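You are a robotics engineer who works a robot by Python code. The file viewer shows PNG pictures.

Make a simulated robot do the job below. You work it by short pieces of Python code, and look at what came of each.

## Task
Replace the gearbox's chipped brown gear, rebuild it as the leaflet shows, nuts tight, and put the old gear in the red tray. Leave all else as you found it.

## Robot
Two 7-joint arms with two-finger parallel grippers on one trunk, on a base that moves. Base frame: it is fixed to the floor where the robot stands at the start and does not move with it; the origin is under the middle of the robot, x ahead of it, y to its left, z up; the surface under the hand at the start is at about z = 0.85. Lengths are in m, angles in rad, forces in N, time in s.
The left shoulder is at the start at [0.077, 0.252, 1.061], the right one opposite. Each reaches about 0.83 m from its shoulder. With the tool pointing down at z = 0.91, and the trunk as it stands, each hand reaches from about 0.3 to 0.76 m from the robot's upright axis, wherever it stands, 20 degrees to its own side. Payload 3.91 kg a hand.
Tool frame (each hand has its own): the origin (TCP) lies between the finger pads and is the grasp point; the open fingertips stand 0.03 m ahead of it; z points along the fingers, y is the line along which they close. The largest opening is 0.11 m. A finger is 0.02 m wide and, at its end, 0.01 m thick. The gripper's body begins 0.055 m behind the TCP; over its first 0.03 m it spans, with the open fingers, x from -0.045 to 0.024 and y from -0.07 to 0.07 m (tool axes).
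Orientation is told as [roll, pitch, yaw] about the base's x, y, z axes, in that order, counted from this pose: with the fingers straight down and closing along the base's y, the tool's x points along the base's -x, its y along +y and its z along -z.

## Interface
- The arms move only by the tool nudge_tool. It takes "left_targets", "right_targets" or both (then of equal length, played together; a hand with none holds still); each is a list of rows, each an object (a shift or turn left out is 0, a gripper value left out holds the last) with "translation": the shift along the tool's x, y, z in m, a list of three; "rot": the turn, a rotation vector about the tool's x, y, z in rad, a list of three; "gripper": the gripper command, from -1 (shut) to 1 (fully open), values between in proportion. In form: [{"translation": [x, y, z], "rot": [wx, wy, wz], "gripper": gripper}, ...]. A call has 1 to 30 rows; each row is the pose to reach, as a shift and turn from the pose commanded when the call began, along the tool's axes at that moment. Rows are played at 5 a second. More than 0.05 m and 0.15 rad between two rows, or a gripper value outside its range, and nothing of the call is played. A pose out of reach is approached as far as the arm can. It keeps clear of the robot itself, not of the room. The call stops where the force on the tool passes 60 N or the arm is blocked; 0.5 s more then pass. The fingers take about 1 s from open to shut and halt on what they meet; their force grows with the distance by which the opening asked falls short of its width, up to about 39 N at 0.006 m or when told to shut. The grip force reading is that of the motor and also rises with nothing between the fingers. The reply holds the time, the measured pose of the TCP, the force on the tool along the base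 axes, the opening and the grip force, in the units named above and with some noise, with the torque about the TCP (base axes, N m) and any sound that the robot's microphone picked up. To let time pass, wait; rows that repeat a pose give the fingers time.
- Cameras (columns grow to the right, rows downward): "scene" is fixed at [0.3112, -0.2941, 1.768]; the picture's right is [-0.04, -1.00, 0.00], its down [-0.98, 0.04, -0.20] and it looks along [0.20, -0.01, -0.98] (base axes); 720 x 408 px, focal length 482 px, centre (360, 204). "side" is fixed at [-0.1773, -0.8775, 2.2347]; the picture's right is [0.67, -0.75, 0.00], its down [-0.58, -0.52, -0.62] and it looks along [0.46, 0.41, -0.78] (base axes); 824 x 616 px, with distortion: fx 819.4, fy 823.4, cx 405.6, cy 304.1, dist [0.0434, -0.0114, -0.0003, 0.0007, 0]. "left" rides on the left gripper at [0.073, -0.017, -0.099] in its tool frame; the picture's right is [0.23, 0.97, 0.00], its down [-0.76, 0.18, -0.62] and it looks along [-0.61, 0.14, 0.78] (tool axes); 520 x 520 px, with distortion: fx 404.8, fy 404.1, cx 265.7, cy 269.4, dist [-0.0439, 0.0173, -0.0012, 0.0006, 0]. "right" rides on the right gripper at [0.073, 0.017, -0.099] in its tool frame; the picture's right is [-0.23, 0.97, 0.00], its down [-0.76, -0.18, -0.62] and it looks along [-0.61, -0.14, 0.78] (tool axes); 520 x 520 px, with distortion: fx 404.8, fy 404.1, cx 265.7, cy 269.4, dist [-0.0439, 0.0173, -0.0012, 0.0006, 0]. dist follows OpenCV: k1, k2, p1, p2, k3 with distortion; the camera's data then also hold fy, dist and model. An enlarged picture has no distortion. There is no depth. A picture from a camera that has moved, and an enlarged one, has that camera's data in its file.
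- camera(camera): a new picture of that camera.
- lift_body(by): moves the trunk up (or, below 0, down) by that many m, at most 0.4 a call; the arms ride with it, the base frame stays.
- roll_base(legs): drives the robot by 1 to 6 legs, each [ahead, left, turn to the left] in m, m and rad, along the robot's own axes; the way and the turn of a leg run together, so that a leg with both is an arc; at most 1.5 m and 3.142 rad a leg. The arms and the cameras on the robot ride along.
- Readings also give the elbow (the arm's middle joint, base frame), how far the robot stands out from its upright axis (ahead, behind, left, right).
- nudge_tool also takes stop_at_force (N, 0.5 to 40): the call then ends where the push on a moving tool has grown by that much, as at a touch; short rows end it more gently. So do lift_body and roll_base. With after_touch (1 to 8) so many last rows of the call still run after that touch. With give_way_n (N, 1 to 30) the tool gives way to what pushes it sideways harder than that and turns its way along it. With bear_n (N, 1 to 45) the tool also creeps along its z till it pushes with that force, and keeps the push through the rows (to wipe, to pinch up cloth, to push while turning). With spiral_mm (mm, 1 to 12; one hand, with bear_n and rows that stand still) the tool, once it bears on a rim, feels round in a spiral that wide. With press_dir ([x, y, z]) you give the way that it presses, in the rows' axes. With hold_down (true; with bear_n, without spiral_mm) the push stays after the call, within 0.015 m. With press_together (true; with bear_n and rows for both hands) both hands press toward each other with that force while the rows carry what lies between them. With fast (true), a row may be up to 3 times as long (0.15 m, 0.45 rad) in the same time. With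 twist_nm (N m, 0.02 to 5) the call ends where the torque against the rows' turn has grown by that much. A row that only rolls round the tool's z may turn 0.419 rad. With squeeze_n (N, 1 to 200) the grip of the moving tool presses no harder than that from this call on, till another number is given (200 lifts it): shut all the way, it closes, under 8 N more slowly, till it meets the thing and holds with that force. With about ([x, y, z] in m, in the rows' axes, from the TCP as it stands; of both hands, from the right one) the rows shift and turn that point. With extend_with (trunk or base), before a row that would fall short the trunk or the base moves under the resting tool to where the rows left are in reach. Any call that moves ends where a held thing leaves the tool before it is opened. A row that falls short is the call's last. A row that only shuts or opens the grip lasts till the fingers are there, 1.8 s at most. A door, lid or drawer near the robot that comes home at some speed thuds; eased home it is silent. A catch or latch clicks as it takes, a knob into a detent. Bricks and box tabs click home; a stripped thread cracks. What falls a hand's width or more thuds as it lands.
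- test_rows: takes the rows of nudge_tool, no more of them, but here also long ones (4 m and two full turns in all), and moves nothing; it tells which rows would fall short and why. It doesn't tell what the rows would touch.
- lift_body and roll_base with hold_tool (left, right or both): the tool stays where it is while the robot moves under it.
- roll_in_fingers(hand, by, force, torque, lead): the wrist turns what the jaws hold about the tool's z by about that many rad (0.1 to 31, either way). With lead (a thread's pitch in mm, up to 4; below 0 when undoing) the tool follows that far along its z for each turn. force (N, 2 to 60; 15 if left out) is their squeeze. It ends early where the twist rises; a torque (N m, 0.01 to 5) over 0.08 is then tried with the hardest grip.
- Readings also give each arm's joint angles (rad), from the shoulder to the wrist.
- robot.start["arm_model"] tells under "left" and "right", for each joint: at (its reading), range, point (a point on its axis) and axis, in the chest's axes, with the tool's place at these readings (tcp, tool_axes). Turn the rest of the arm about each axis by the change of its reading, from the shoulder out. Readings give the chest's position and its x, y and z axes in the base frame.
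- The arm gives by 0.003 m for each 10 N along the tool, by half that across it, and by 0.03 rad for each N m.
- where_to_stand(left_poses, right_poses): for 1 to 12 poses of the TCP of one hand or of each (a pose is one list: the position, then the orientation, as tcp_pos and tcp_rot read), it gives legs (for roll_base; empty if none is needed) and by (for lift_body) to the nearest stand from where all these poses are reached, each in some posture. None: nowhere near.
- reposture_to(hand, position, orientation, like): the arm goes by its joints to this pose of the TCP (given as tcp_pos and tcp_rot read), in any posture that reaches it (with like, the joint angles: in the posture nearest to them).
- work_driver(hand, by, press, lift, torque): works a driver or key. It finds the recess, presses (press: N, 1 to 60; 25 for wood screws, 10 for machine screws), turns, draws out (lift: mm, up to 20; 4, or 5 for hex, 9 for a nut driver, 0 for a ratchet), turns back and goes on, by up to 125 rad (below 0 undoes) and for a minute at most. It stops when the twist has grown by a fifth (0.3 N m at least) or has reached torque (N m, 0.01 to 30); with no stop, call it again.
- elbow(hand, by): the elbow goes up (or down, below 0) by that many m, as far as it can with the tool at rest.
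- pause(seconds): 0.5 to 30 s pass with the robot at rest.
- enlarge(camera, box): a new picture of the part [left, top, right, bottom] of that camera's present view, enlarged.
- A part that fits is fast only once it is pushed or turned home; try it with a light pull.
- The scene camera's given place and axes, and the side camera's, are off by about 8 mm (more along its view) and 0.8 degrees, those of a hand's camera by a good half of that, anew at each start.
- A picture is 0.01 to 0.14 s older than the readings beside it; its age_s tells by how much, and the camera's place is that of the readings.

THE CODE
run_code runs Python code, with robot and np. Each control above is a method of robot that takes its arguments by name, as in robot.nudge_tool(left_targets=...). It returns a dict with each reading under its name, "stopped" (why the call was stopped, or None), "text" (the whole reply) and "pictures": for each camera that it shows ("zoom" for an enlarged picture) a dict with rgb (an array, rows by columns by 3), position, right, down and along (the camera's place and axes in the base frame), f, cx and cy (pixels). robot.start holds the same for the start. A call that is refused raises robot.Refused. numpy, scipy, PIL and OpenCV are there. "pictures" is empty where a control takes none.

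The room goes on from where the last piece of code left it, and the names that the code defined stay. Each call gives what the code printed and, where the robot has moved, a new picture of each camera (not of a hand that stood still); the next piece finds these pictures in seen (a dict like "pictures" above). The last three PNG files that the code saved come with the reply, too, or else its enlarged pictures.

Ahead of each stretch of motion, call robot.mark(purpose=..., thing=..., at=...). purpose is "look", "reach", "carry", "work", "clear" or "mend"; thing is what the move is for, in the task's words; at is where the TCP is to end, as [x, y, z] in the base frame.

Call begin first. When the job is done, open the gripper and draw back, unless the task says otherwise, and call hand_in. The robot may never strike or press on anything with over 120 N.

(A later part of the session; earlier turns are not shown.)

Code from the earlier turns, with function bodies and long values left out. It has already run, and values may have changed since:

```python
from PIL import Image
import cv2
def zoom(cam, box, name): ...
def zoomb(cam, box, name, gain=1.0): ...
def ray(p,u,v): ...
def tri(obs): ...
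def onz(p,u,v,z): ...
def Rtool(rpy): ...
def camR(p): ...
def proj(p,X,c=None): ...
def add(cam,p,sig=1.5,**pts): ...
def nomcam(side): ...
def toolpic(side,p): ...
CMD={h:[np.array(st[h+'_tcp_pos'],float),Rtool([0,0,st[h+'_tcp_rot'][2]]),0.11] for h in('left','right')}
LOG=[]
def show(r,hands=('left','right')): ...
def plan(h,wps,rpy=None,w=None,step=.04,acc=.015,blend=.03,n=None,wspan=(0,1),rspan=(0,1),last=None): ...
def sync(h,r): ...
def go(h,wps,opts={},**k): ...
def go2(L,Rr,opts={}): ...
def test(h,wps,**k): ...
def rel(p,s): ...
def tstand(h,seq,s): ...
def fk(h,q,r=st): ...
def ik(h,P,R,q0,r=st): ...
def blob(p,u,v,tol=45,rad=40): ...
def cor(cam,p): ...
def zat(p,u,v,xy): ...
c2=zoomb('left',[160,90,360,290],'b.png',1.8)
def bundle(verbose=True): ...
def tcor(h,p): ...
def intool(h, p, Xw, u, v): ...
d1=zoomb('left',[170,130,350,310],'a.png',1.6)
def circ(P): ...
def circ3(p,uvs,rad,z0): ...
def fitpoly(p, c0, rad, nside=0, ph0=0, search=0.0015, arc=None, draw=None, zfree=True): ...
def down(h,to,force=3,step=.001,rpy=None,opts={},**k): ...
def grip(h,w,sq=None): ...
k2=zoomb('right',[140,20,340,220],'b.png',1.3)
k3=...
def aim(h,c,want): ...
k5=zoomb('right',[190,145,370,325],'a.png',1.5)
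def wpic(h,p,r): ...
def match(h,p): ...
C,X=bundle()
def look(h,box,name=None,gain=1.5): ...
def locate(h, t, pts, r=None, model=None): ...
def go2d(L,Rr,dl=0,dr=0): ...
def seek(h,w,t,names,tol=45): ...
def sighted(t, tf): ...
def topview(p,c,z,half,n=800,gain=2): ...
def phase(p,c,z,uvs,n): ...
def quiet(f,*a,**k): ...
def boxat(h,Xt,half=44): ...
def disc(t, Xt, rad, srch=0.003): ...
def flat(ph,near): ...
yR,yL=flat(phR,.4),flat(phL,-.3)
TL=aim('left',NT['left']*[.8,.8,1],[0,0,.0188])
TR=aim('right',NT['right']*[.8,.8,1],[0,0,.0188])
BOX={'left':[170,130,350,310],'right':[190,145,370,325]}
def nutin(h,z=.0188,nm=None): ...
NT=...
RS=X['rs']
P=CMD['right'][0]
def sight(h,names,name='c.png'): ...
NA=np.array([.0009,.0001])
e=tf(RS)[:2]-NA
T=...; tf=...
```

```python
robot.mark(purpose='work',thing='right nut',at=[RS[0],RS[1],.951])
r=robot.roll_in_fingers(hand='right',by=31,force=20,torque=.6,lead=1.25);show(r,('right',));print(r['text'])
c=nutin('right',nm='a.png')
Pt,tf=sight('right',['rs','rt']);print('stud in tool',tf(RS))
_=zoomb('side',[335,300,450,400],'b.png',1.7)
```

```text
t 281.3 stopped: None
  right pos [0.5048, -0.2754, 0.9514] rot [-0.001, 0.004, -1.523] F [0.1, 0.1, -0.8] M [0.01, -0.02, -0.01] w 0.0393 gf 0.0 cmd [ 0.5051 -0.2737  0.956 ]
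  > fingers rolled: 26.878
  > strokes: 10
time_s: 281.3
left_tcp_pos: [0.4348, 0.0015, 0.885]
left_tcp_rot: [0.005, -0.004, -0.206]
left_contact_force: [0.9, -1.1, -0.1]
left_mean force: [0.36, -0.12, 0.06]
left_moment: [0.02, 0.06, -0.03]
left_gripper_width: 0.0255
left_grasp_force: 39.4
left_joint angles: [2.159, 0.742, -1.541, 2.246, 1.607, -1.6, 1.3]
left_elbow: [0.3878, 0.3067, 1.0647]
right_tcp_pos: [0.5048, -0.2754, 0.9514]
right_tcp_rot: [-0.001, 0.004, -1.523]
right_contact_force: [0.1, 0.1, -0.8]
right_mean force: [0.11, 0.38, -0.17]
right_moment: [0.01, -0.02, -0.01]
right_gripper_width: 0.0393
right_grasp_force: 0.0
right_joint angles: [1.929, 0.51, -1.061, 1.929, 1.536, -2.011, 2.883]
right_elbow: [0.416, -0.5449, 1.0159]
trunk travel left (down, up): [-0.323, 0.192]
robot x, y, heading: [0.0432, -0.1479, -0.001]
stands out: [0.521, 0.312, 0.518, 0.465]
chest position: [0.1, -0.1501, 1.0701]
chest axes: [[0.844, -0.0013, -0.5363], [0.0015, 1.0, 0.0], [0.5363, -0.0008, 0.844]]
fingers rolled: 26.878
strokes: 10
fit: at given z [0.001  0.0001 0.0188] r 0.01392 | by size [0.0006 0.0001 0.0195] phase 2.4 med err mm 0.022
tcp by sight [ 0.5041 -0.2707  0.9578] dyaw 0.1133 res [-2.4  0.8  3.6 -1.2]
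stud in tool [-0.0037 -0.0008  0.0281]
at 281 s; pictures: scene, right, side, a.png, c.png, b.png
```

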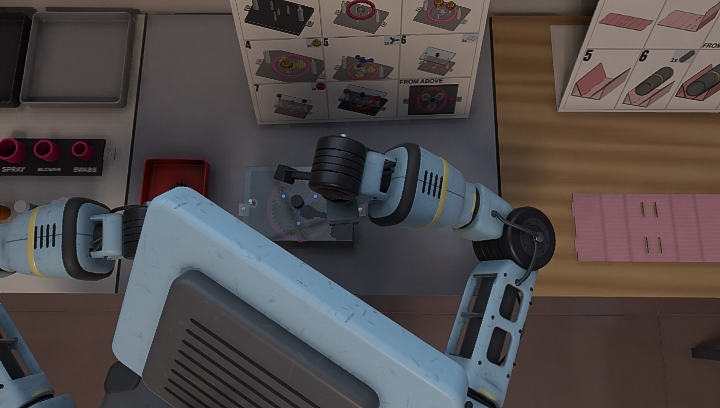

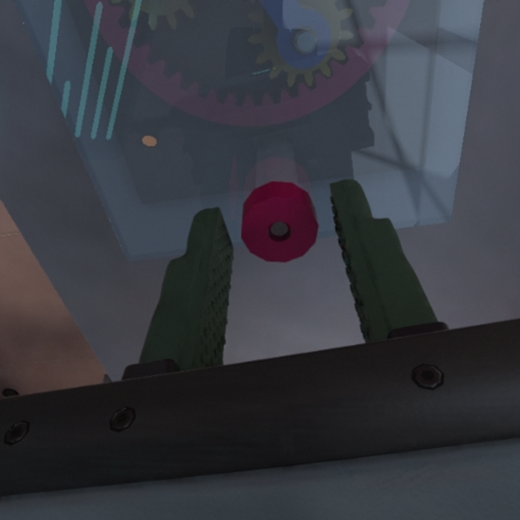

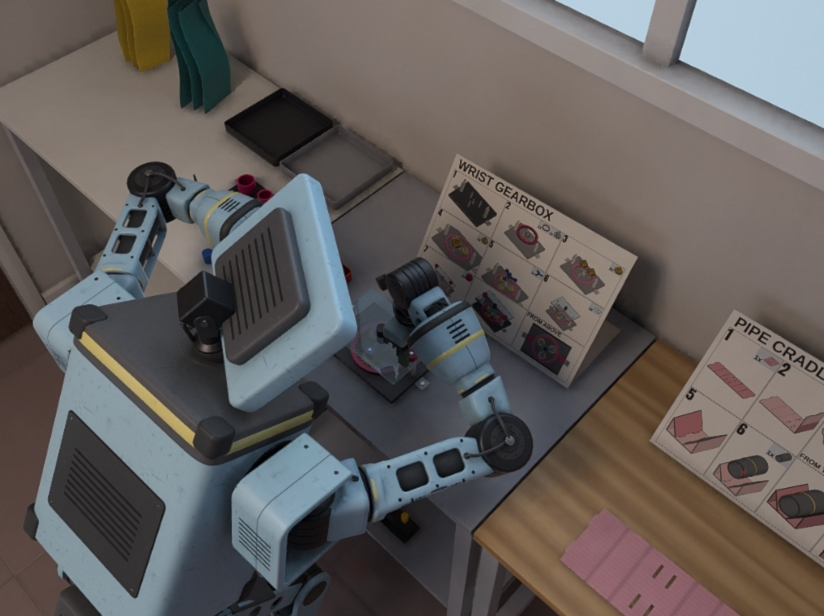

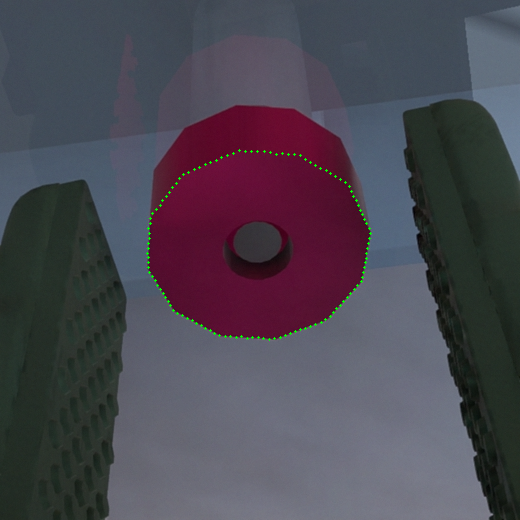

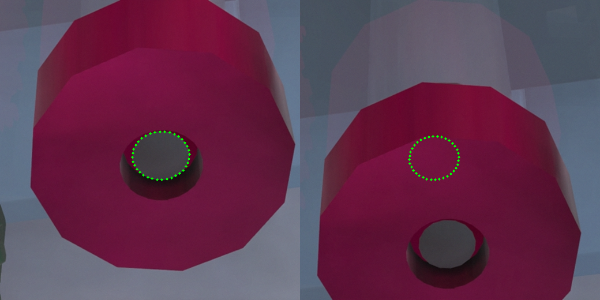

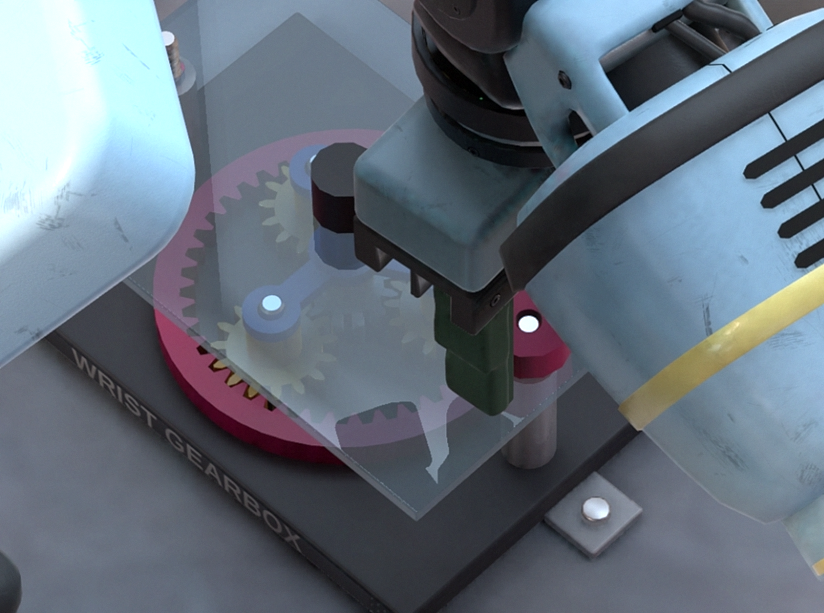

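```python
r=robot.roll_in_fingers(hand='right',by=6.28,force=20,torque=.6,lead=1.25);show(r,('right',));print(r['right_joint angles'],r['right_elbow'])
c=nutin('right',nm='a.png')
def studdepth(h,t,c):
    hc,_=quiet(fitpoly,t,c,.00425,search=.0006,zfree=False,arc=[(90,270)]);sc,_=disc(t,np.array([c[0],c[1],c[2]+.002]),.003,.0015)
    return zat(t,*proj(t,sc)[0],c)[2]-c[2]
w,t=look('right',BOX['right']);print('stud under nut top now',studdepth('right',t,c))
fitpoly(w,[RS[0],RS[1],.9318],.014,12,0,search=.002)
t5=tcor('right',k5);c5,_=fitpoly(t5,[.0012,.0004,.0193],.014,12,np.radians(15));print('at the start',studdepth('right',t5,c5))
```

```text
t 308.0 stopped: the twist at the wrist rose to the torque asked for
  right pos [0.5048, -0.2746, 0.9504] rot [0.001, 0.0, 1.343] F [-0.1, -0.8, 0.2] M [0.01, 0.0, 0.02] w 0.041 gf 0.1 cmd [ 0.5051 -0.2737  0.956 ]
  > fingers rolled: 4.381
  > strokes: 5
  > stopped: the twist at the wrist rose to the torque asked for
[1.913, 0.499, -1.042, 1.927, 1.524, -2.03, 0.021] [0.4157, -0.5387, 1.0056]
fit: at given z [0.0001 0.0002 0.0188] r 0.01397 | by size [-0.0001  0.0001  0.0191] phase 22.3 med err mm 0.022
stud under nut top now 0.0018801280950992982
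fit: at given z [ 0.5046 -0.2747  0.9318] r 0.01394 | by size [ 0.5047 -0.2744  0.9313] phase -5.4 med err mm 0.013
fit: at given z [0.0012 0.0004 0.0193] r 0.01399 | by size [0.0011 0.0004 0.0194] phase 14.8 med err mm 0.024
at the start 0.0019356405554035866
at 308 s; pictures: scene, right, side, a.png
```

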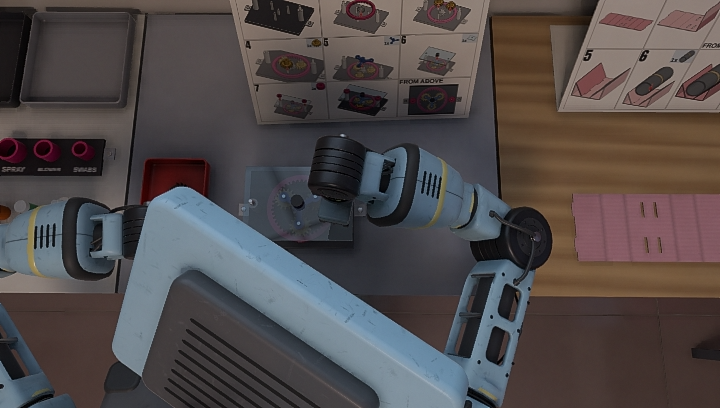

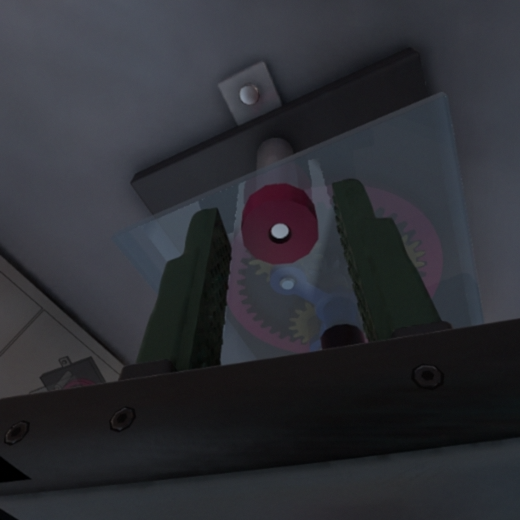

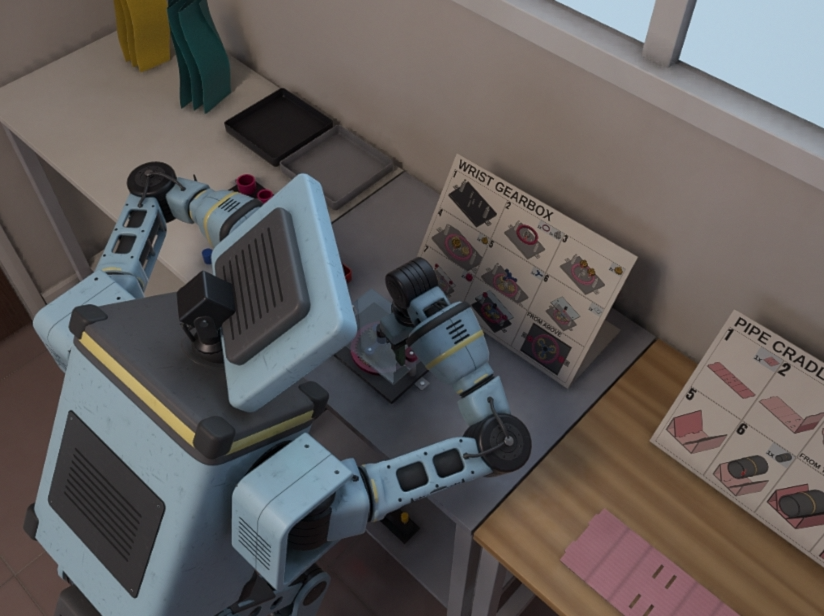

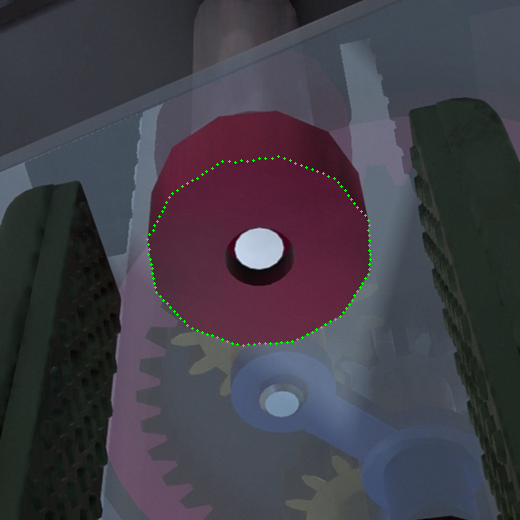

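```python
base=LOG[-1];LS=X['ls']
q,e=ik('left',np.array([LS[0],LS[1],.95]),Rtool([0,0,-.3]),np.array([1.7,.3,-.8,1.76,1.4,-2.2,1.1]),base);_,_,pts=fk('left',q,base);el=pts[3]
ax=np.cross(el-pts[1],pts[5]-el);ax/=np.linalg.norm(ax);d=np.array([.518,.226,.942])-el
print('lowest elbow',el,'axis',ax,'bottle top along/radial',d@ax,np.linalg.norm(d-ax*(d@ax)))
sync('right',base);CMD['right'][2]=.041
NA=np.array([-.0003,.0001]);P=CMD['left'][0];Q=CMD['right'][0]
T=np.array([LS[0],LS[1],.971])-Rtool([0,0,yL])@np.array([NA[0],NA[1],0])+[-.0005,-.0003,0]
robot.mark(purpose='carry',thing='left nut',at=[LS[0],LS[1],.955])
r=go2d(dict(wps=[[P[0],P[1],.995],[T[0],T[1],.995],T],blend=.025),dict(wps=[[Q[0],Q[1],1.01],[.47,-.45,1.04]],rpy=[0,0,.6],rspan=(.15,1)),dl=1)
Pt,tf=sight('left',['pn','pl','lt']);print('stud in tool',tf(LS))
nutin('left',nm='a.png')
```

```text
lowest elbow [0.4426 0.1627 1.0131] axis [-0.0478 -0.4304 -0.9014] bottle top along/radial 0.03323023680776917 0.11681089933042325
every row is in reach 10 least gap 0.28540750657607905
t 310.4 stopped: None
  left pos [0.5096, -0.1109, 0.9722] rot [0.005, -0.004, -0.208] F [0.8, 0.4, -0.4] M [-0.02, -0.05, 0.03] w 0.0255 gf 39.2 cmd [ 0.5092 -0.1107  0.971 ]
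  right pos [0.4697, -0.4509, 1.0403] rot [-0.001, 0.0, 0.595] F [0.1, 0.7, 0.3] M [0.01, 0.01, 0.01] w 0.041 gf 0.1 cmd [ 0.47 -0.45  1.04]
  > left joints allow a turn about the tool's z of: [4.189, -1.745]
  > right joints allow a turn about the tool's z of: [2.618, -3.316]
[0.4352, 0.184, 1.1214] [0.2919, -0.6797, 1.1268]
tcp by sight [ 0.5101 -0.1117  0.9723] dyaw -0.0006 res [-0.1 -0.9  1.1  1.3 -1.1 -0.3]
stud in tool [0.0005 0.001  0.0425]
fit: at given z [-0.0006  0.0001  0.0188] r 0.01406 | by size [-0.0003  0.0001  0.0184] phase 13.8 med err mm 0.035
at 310 s; pictures: scene, right, left, side, c.png, a.png
```

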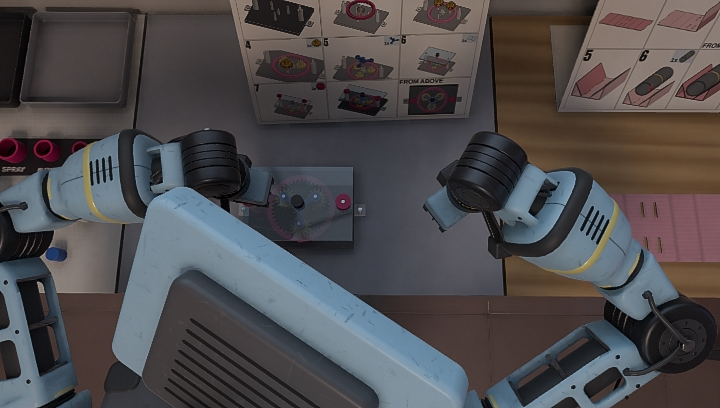

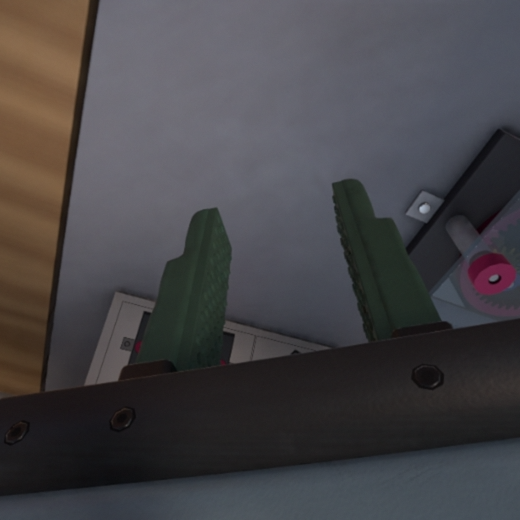

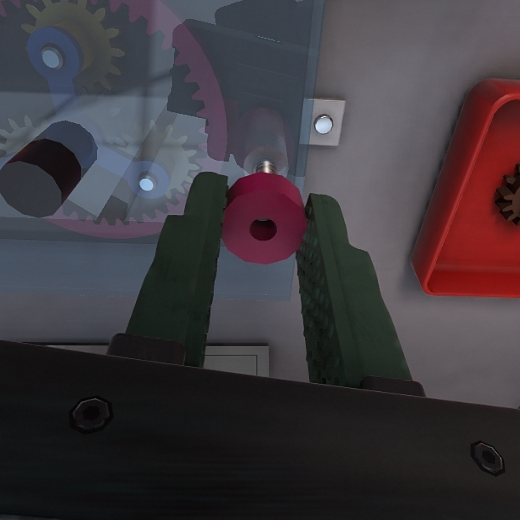

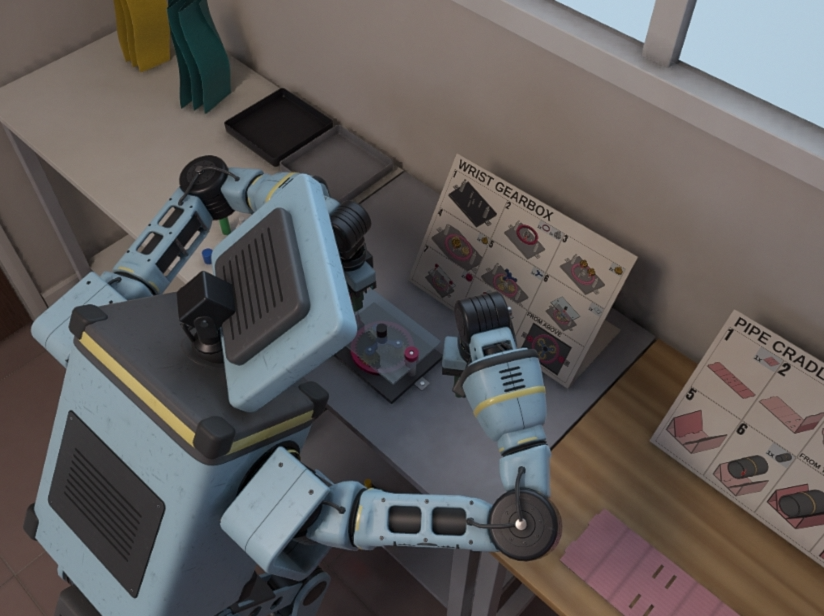

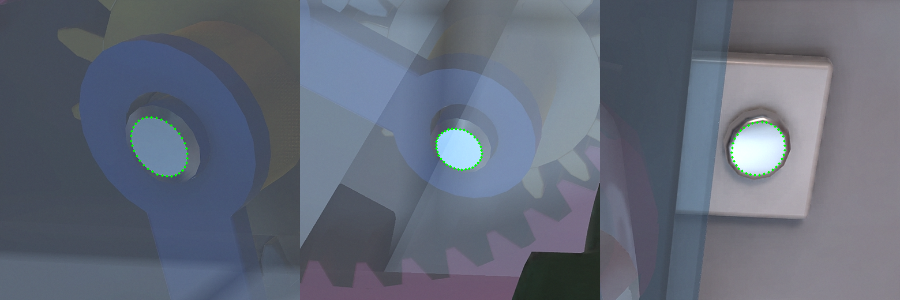

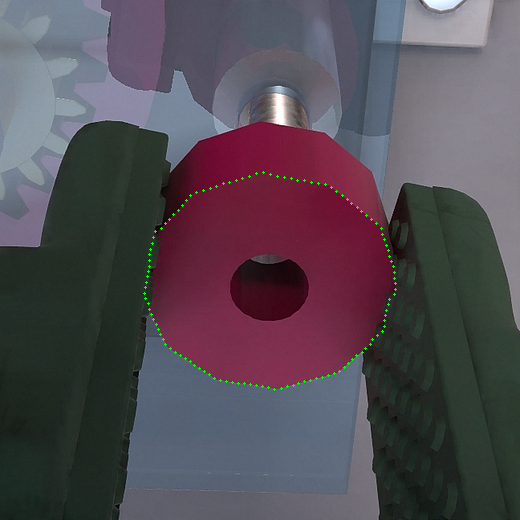

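```python
r=go('left',[aim('left',tf(LS),[NA[0],NA[1],.0375])],acc=.002,step=.003)
Pt,tf=sight('left',['pn','pl','lt']);e=tf(LS)[:2]-NA;print('stud in tool',tf(LS),e)
if np.linalg.norm(e)<.001:
    T=aim('left',tf(LS),[NA[0]+e[0]/2,NA[1]+e[1]/2,.0205]);print(T)
    r=down('left',T,force=4,step=.001)
    Pt,tf=sight('left',['pn','lt']);print('stud in tool',tf(LS))
nutin('left',nm='a.png')
```

```text
t 311.5 stopped: None
  left pos [0.5082, -0.1105, 0.9667] rot [0.005, -0.004, -0.206] F [0.0, 0.3, -0.8] M [0.0, 0.02, 0.05] w 0.0255 gf 39.0 cmd [ 0.5086 -0.1097  0.966 ]
  > left joints allow a turn about the tool's z of: [4.189, -1.745]
tcp by sight [ 0.5081 -0.1103  0.9673] dyaw -0.0010 res [-0.1 -1.2  1.3  1.8 -1.4 -0.4]
stud in tool [-0.0018  0.0001  0.0375] [-0.0015 -0.    ]
fit: at given z [-0.0006  0.0001  0.0188] r 0.01406 | by size [-0.0003  0.0001  0.0183] phase 13.7 med err mm 0.033
at 311 s; pictures: scene, left, side, c.png, a.png
```

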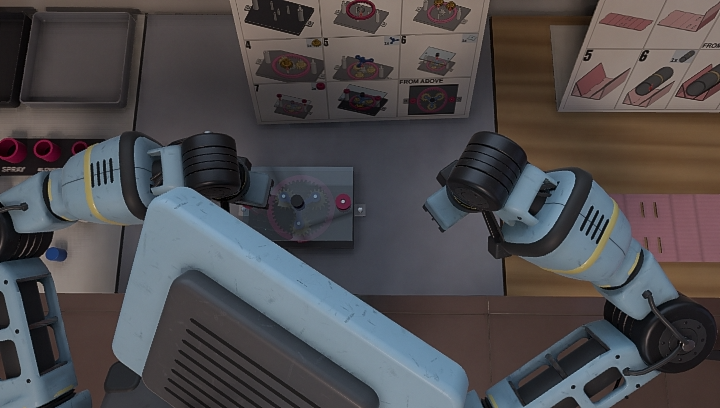

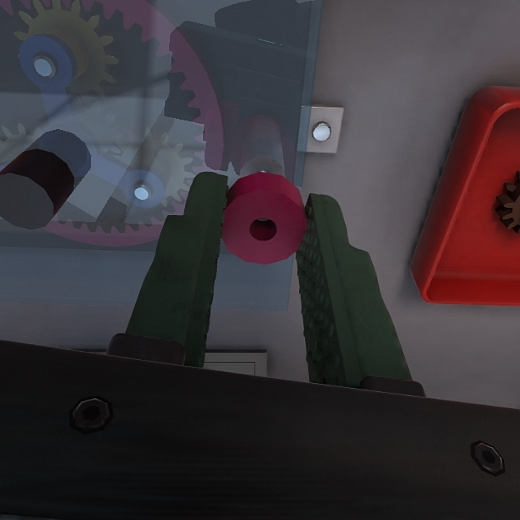

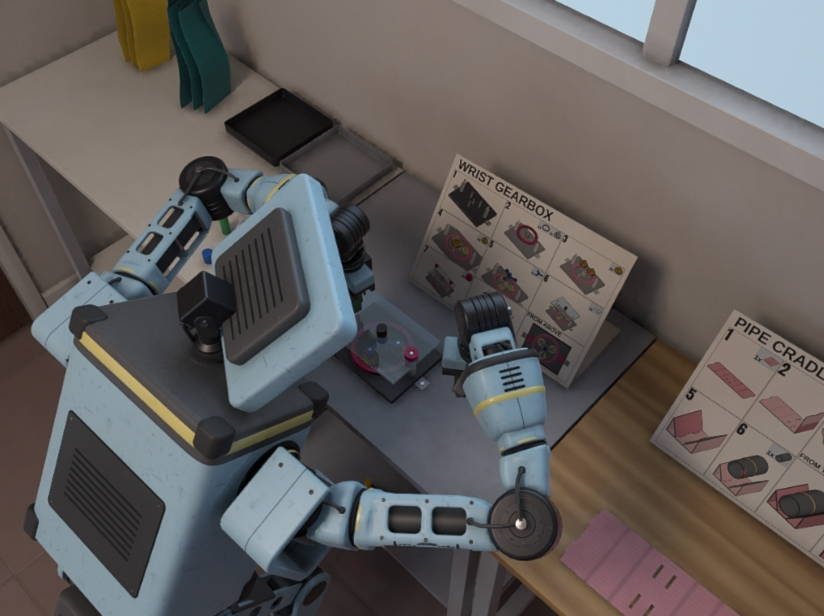

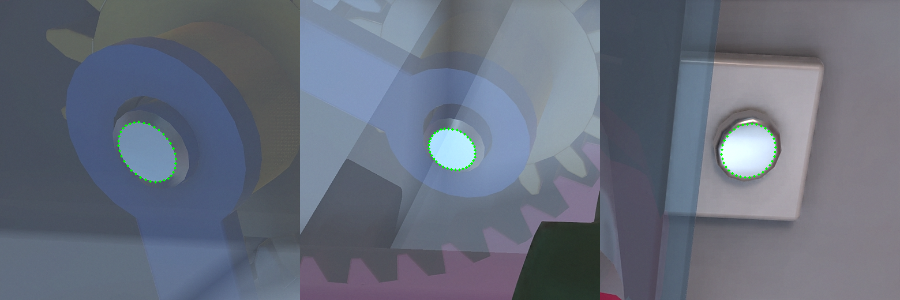

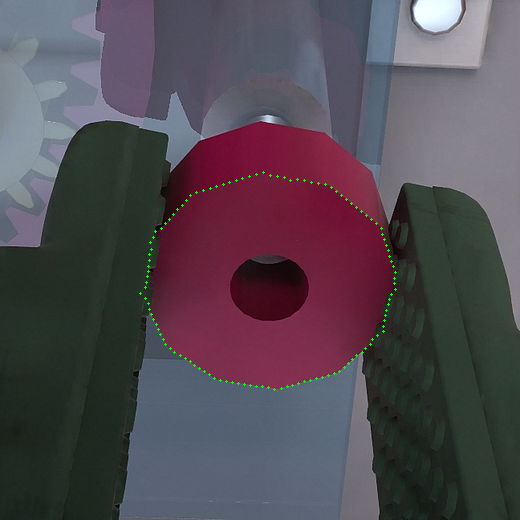

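```python
r=go('left',[[.5097,-.1100,.965],[.5097,-.1100,.949]],step=.001,acc=.001,last=.001,blend=.0005,opts=dict(stop_at_force=4))
Pt,tf=sight('left',['pn','pl','lt']);print('stud in tool',tf(LS))
nutin('left',nm='a.png');print(r['left_elbow'])
```

```text
t 315.3 stopped: stopped in row 16 (left hand): the force on the tool changed by as much as was asked; the commanded pose now lies on the row's line, as far along as the tool got
  left pos [0.5097, -0.112, 0.9553] rot [0.004, -0.005, -0.214] F [0.2, 0.0, 0.8] M [-0.04, -0.02, -0.16] w 0.0251 gf 38.6 cmd [ 0.5097 -0.112   0.9553]
  > left joints allow a turn about the tool's z of: [4.189, -1.745]
  > stopped in row 16 (left hand): the force on the tool changed by as much as was asked; the commanded pose now lies on the row's line, as far along as the tool got
tcp by sight [ 0.5096 -0.1104  0.9552] dyaw 0.0008 res [-0.1 -1.1  1.4  1.7 -1.4 -0.4]
stud in tool [-0.0003  0.      0.0255]
fit: at given z [-0.0005  0.0001  0.0188] r 0.01403 | by size [-0.0003  0.0001  0.0186] phase 11.4 med err mm 0.031
[0.4383, 0.1852, 1.1101]
at 315 s; pictures: scene, left, side, c.png, a.png
```

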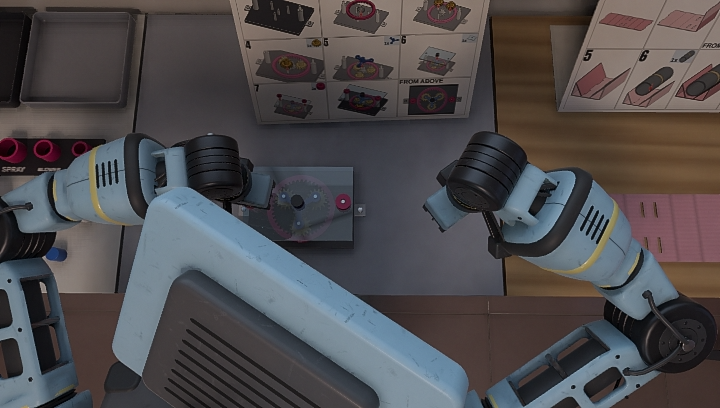

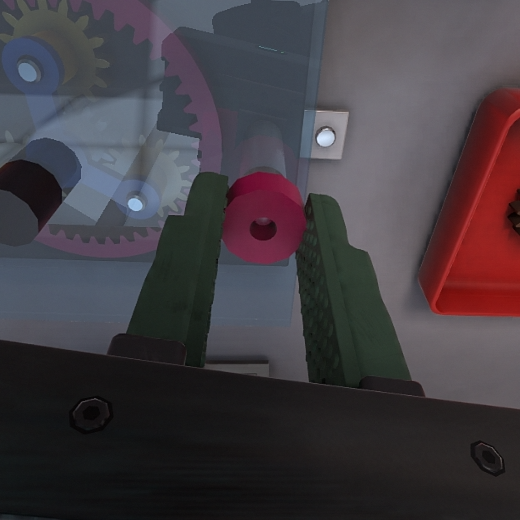

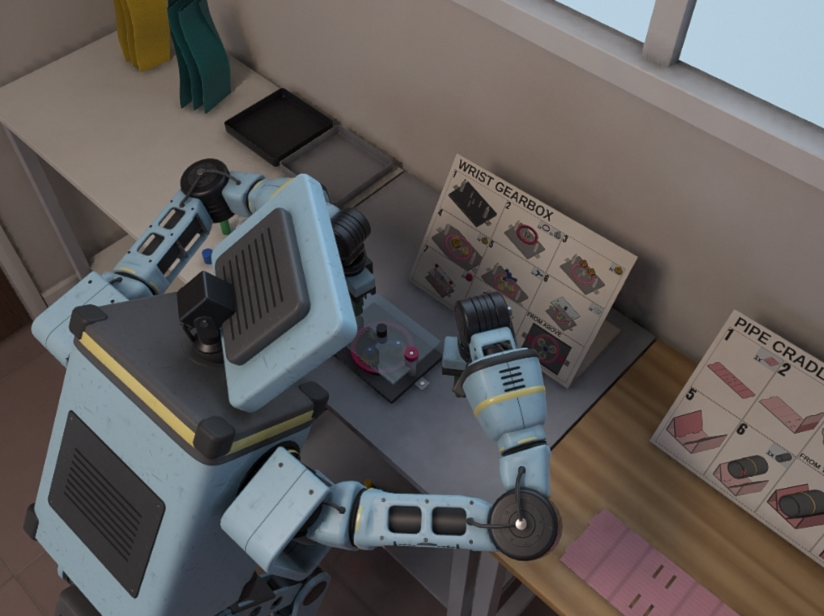

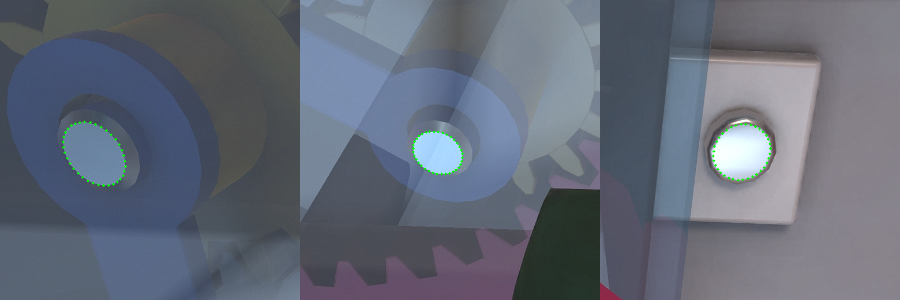

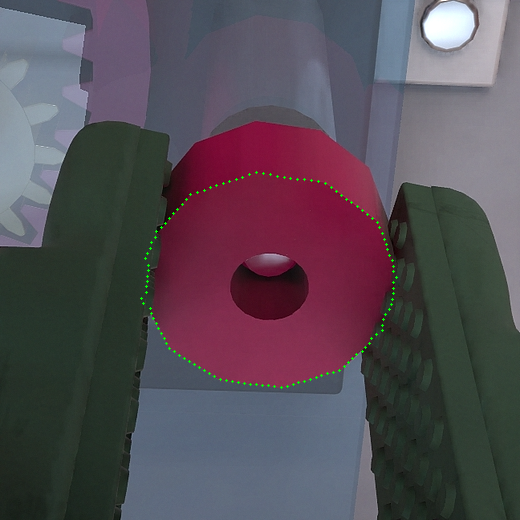

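```python
robot.mark(purpose='work',thing='left nut',at=[LS[0],LS[1],.9503])
r=robot.roll_in_fingers(hand='left',by=31,force=20,torque=.6,lead=1.25);show(r,('left',));print(r['left_joint angles'],r['left_elbow'])
c=nutin('left',nm='a.png')
w,t=look('left',BOX['left']);print('stud under nut top now',studdepth('left',t,c))
fitpoly(w,[LS[0],LS[1],.9318],.014,12,0,search=.002)
t5=tcor('left',d1);c5,_=fitpoly(t5,[.0004,-.0004,.0185],.014,12,np.radians(15));print('at the start',studdepth('left',t5,c5))
```

```text
t 384.8 stopped: the twist at the wrist rose to the torque asked for
  left pos [0.511, -0.1112, 0.9501] rot [0.001, 0.011, -0.856] F [0.2, 0.7, -0.5] M [0.0, -0.03, 0.04] w 0.0398 gf 0.1 cmd [ 0.5097 -0.112   0.9553]
  > fingers rolled: 26.738
  > strokes: 12
  > stopped: the twist at the wrist rose to the torque asked for
[1.951, 0.253, -1.103, 1.752, 1.463, -2.021, 0.579] [0.4436, 0.1567, 1.0107]
fit: at given z [0.0003 0.0001 0.0188] r 0.01412 | by size [ 0.0009 -0.0001  0.0179] phase 7.7 med err mm 0.020
stud under nut top now 0.0019100354791568713
fit: at given z [ 0.5104 -0.1106  0.9318] r 0.01401 | by size [ 0.5104 -0.1105  0.9319] phase 3.3 med err mm 0.014
fit: at given z [ 0.0003 -0.0004  0.0185] r 0.01400 | by size [ 0.0003 -0.0004  0.0185] phase 15.3 med err mm 0.013
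at the start 0.0019474060480362682
at 385 s; pictures: scene, left, side, a.png
```

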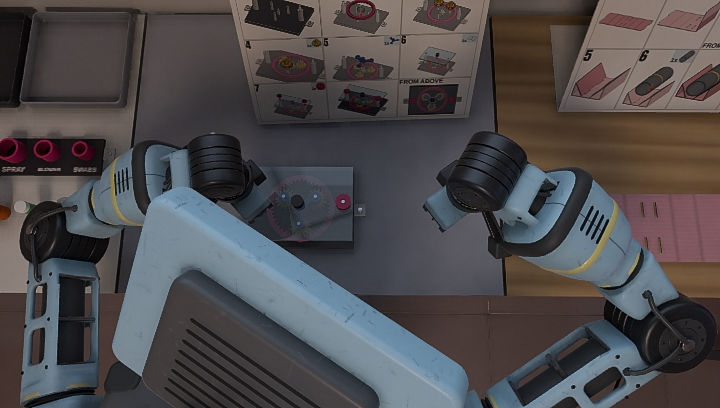

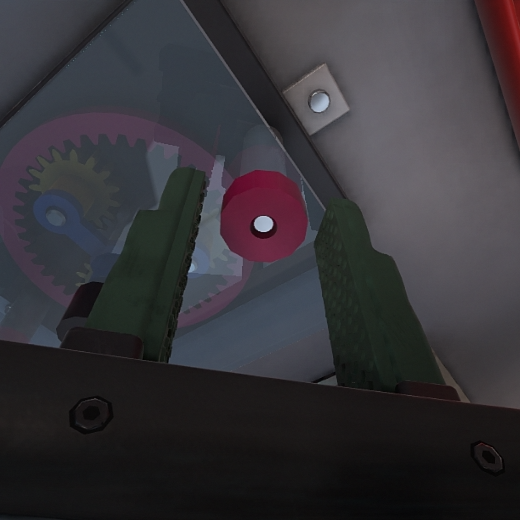

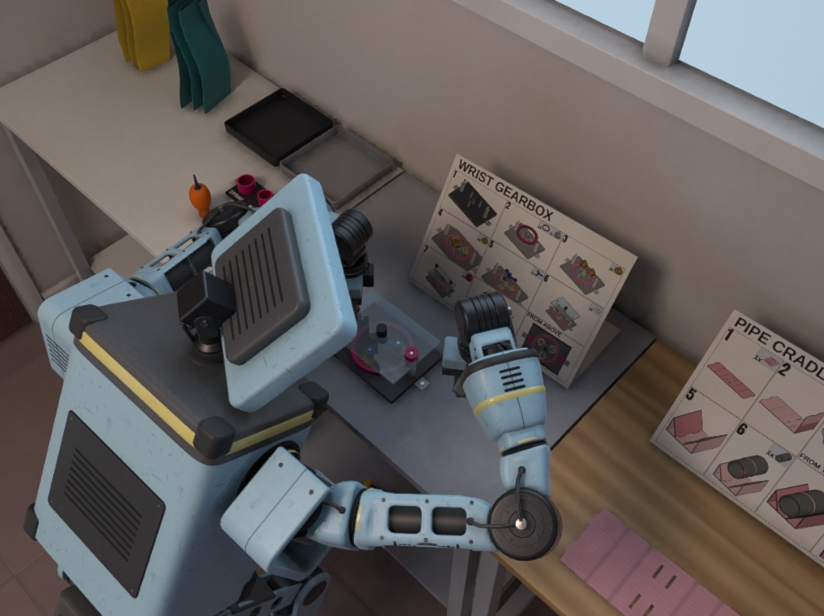

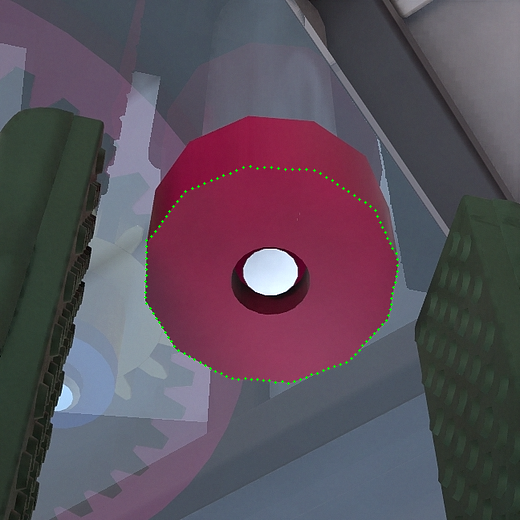

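```python
sync('left',LOG[-1]);CMD['left'][2]=.04;P=CMD['left'][0]
robot.mark(purpose='clear',thing='gearbox',at=[.48,-.09,1.09])
r=go2d(dict(wps=[[P[0],P[1],1.03],[.48,-.09,1.09]],rpy=[0,0,-.25],rspan=(.2,1),w=.11,wspan=(.2,1)),dict(wps=[CMD['right'][0]+[0,0,1e-6]],w=.11,n=5))
_=zoomb('scene',[230,150,380,260],'a.png',1.7)
_=zoomb('left',[0,0,520,340],'b.png',1.6)
_=zoomb('scene',[0,110,220,290],'c.png',1.6)
```

```text
every row is in reach 8 least gap 0.3412717978386142
t 386.8 stopped: None
  left pos [0.4805, -0.0893, 1.09] rot [0.002, 0.003, -0.25] F [0.4, -0.3, -0.4] M [-0.02, 0.0, -0.02] w 0.11 gf 0.0 cmd [ 0.48 -0.09  1.09]
  right pos [0.4699, -0.4505, 1.04] rot [-0.001, 0.002, 0.595] F [0.6, -0.8, 0.5] M [0.04, -0.03, -0.02] w 0.11 gf 0.1 cmd [ 0.47 -0.45  1.04]
  > left joints allow a turn about the tool's z of: [4.189, -1.92]
  > right joints allow a turn about the tool's z of: [2.618, -3.316]
[0.4095, 0.1975, 1.1908] [0.2914, -0.6799, 1.1267]
at 387 s; pictures: scene, right, left, side, a.png, b.png, c.png
```

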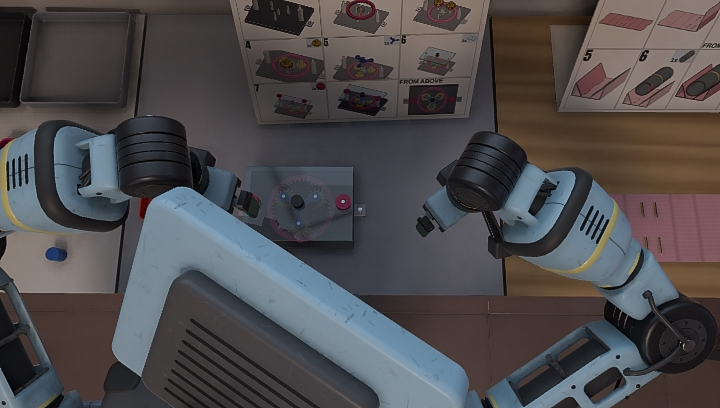

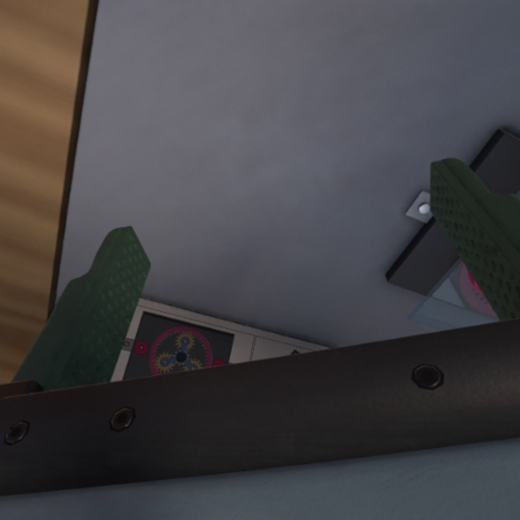

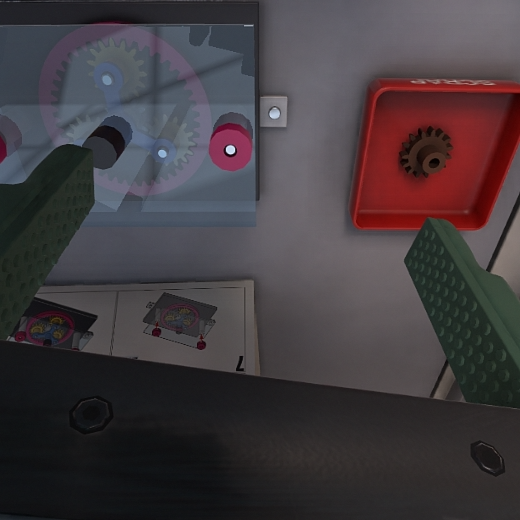

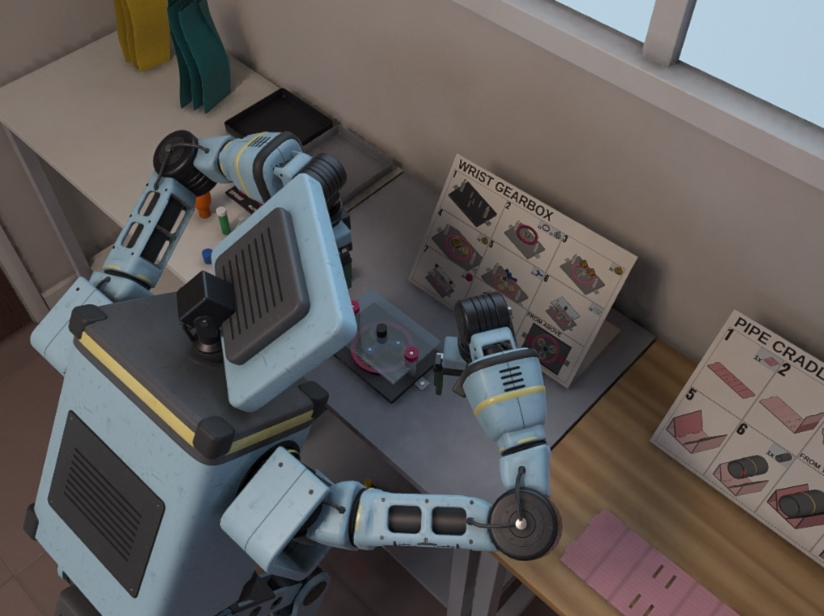

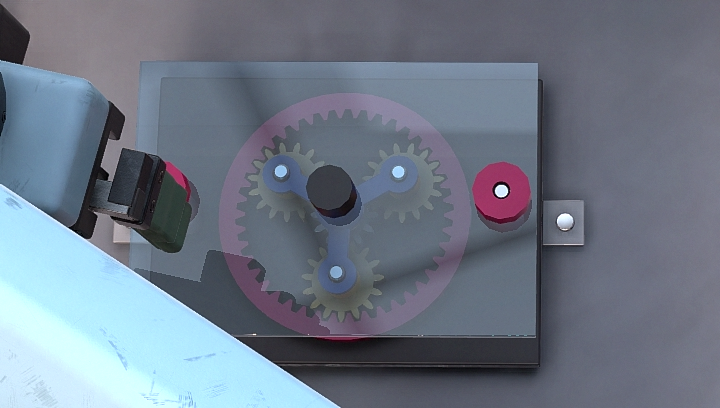

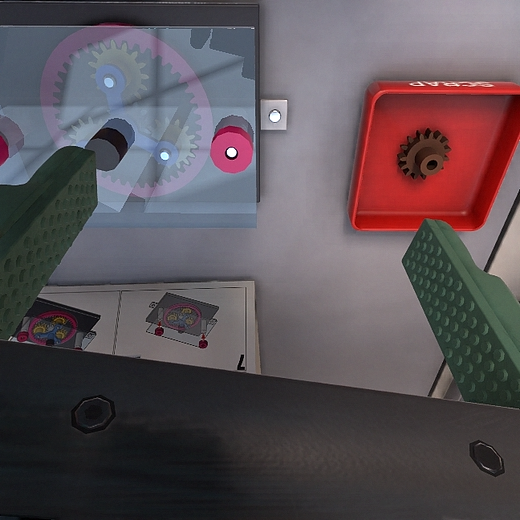

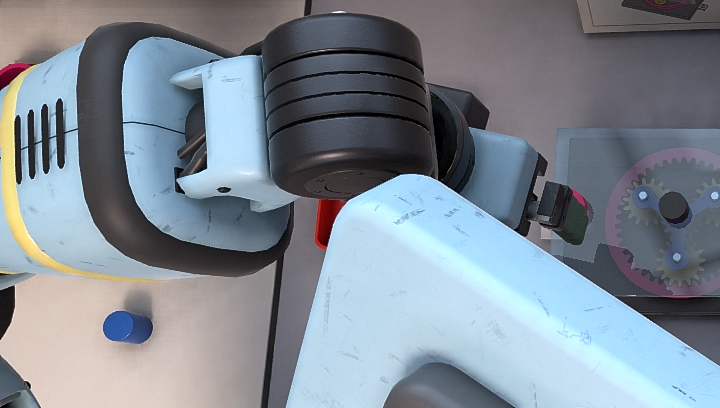

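```python
print([l for r in LOG for l in r['text'].split('\n') if any(k in l.lower() for k in('sound','heard','thud','crack','click'))])
_=zoomb('side',[170,170,290,280],'a.png',1.6)
_=zoomb('side',[330,285,450,400],'b.png',1.7)
```

```text
[]
at 387 s; pictures: a.png, b.png
```

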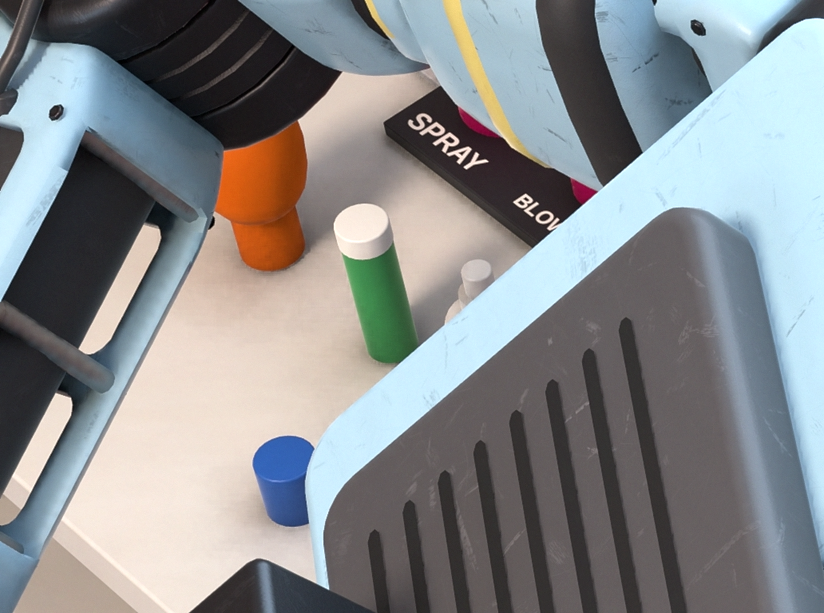

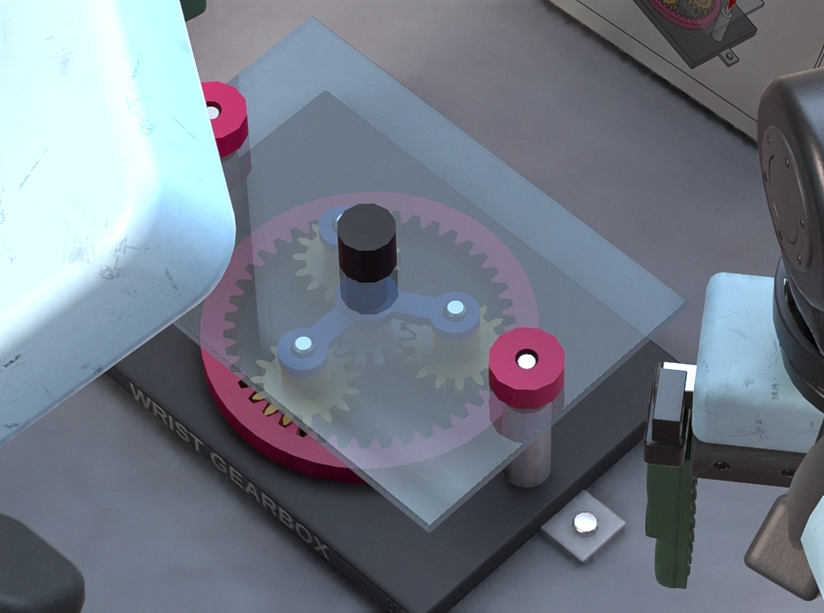

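Request:
hand_in()

```text
Handed in.
```

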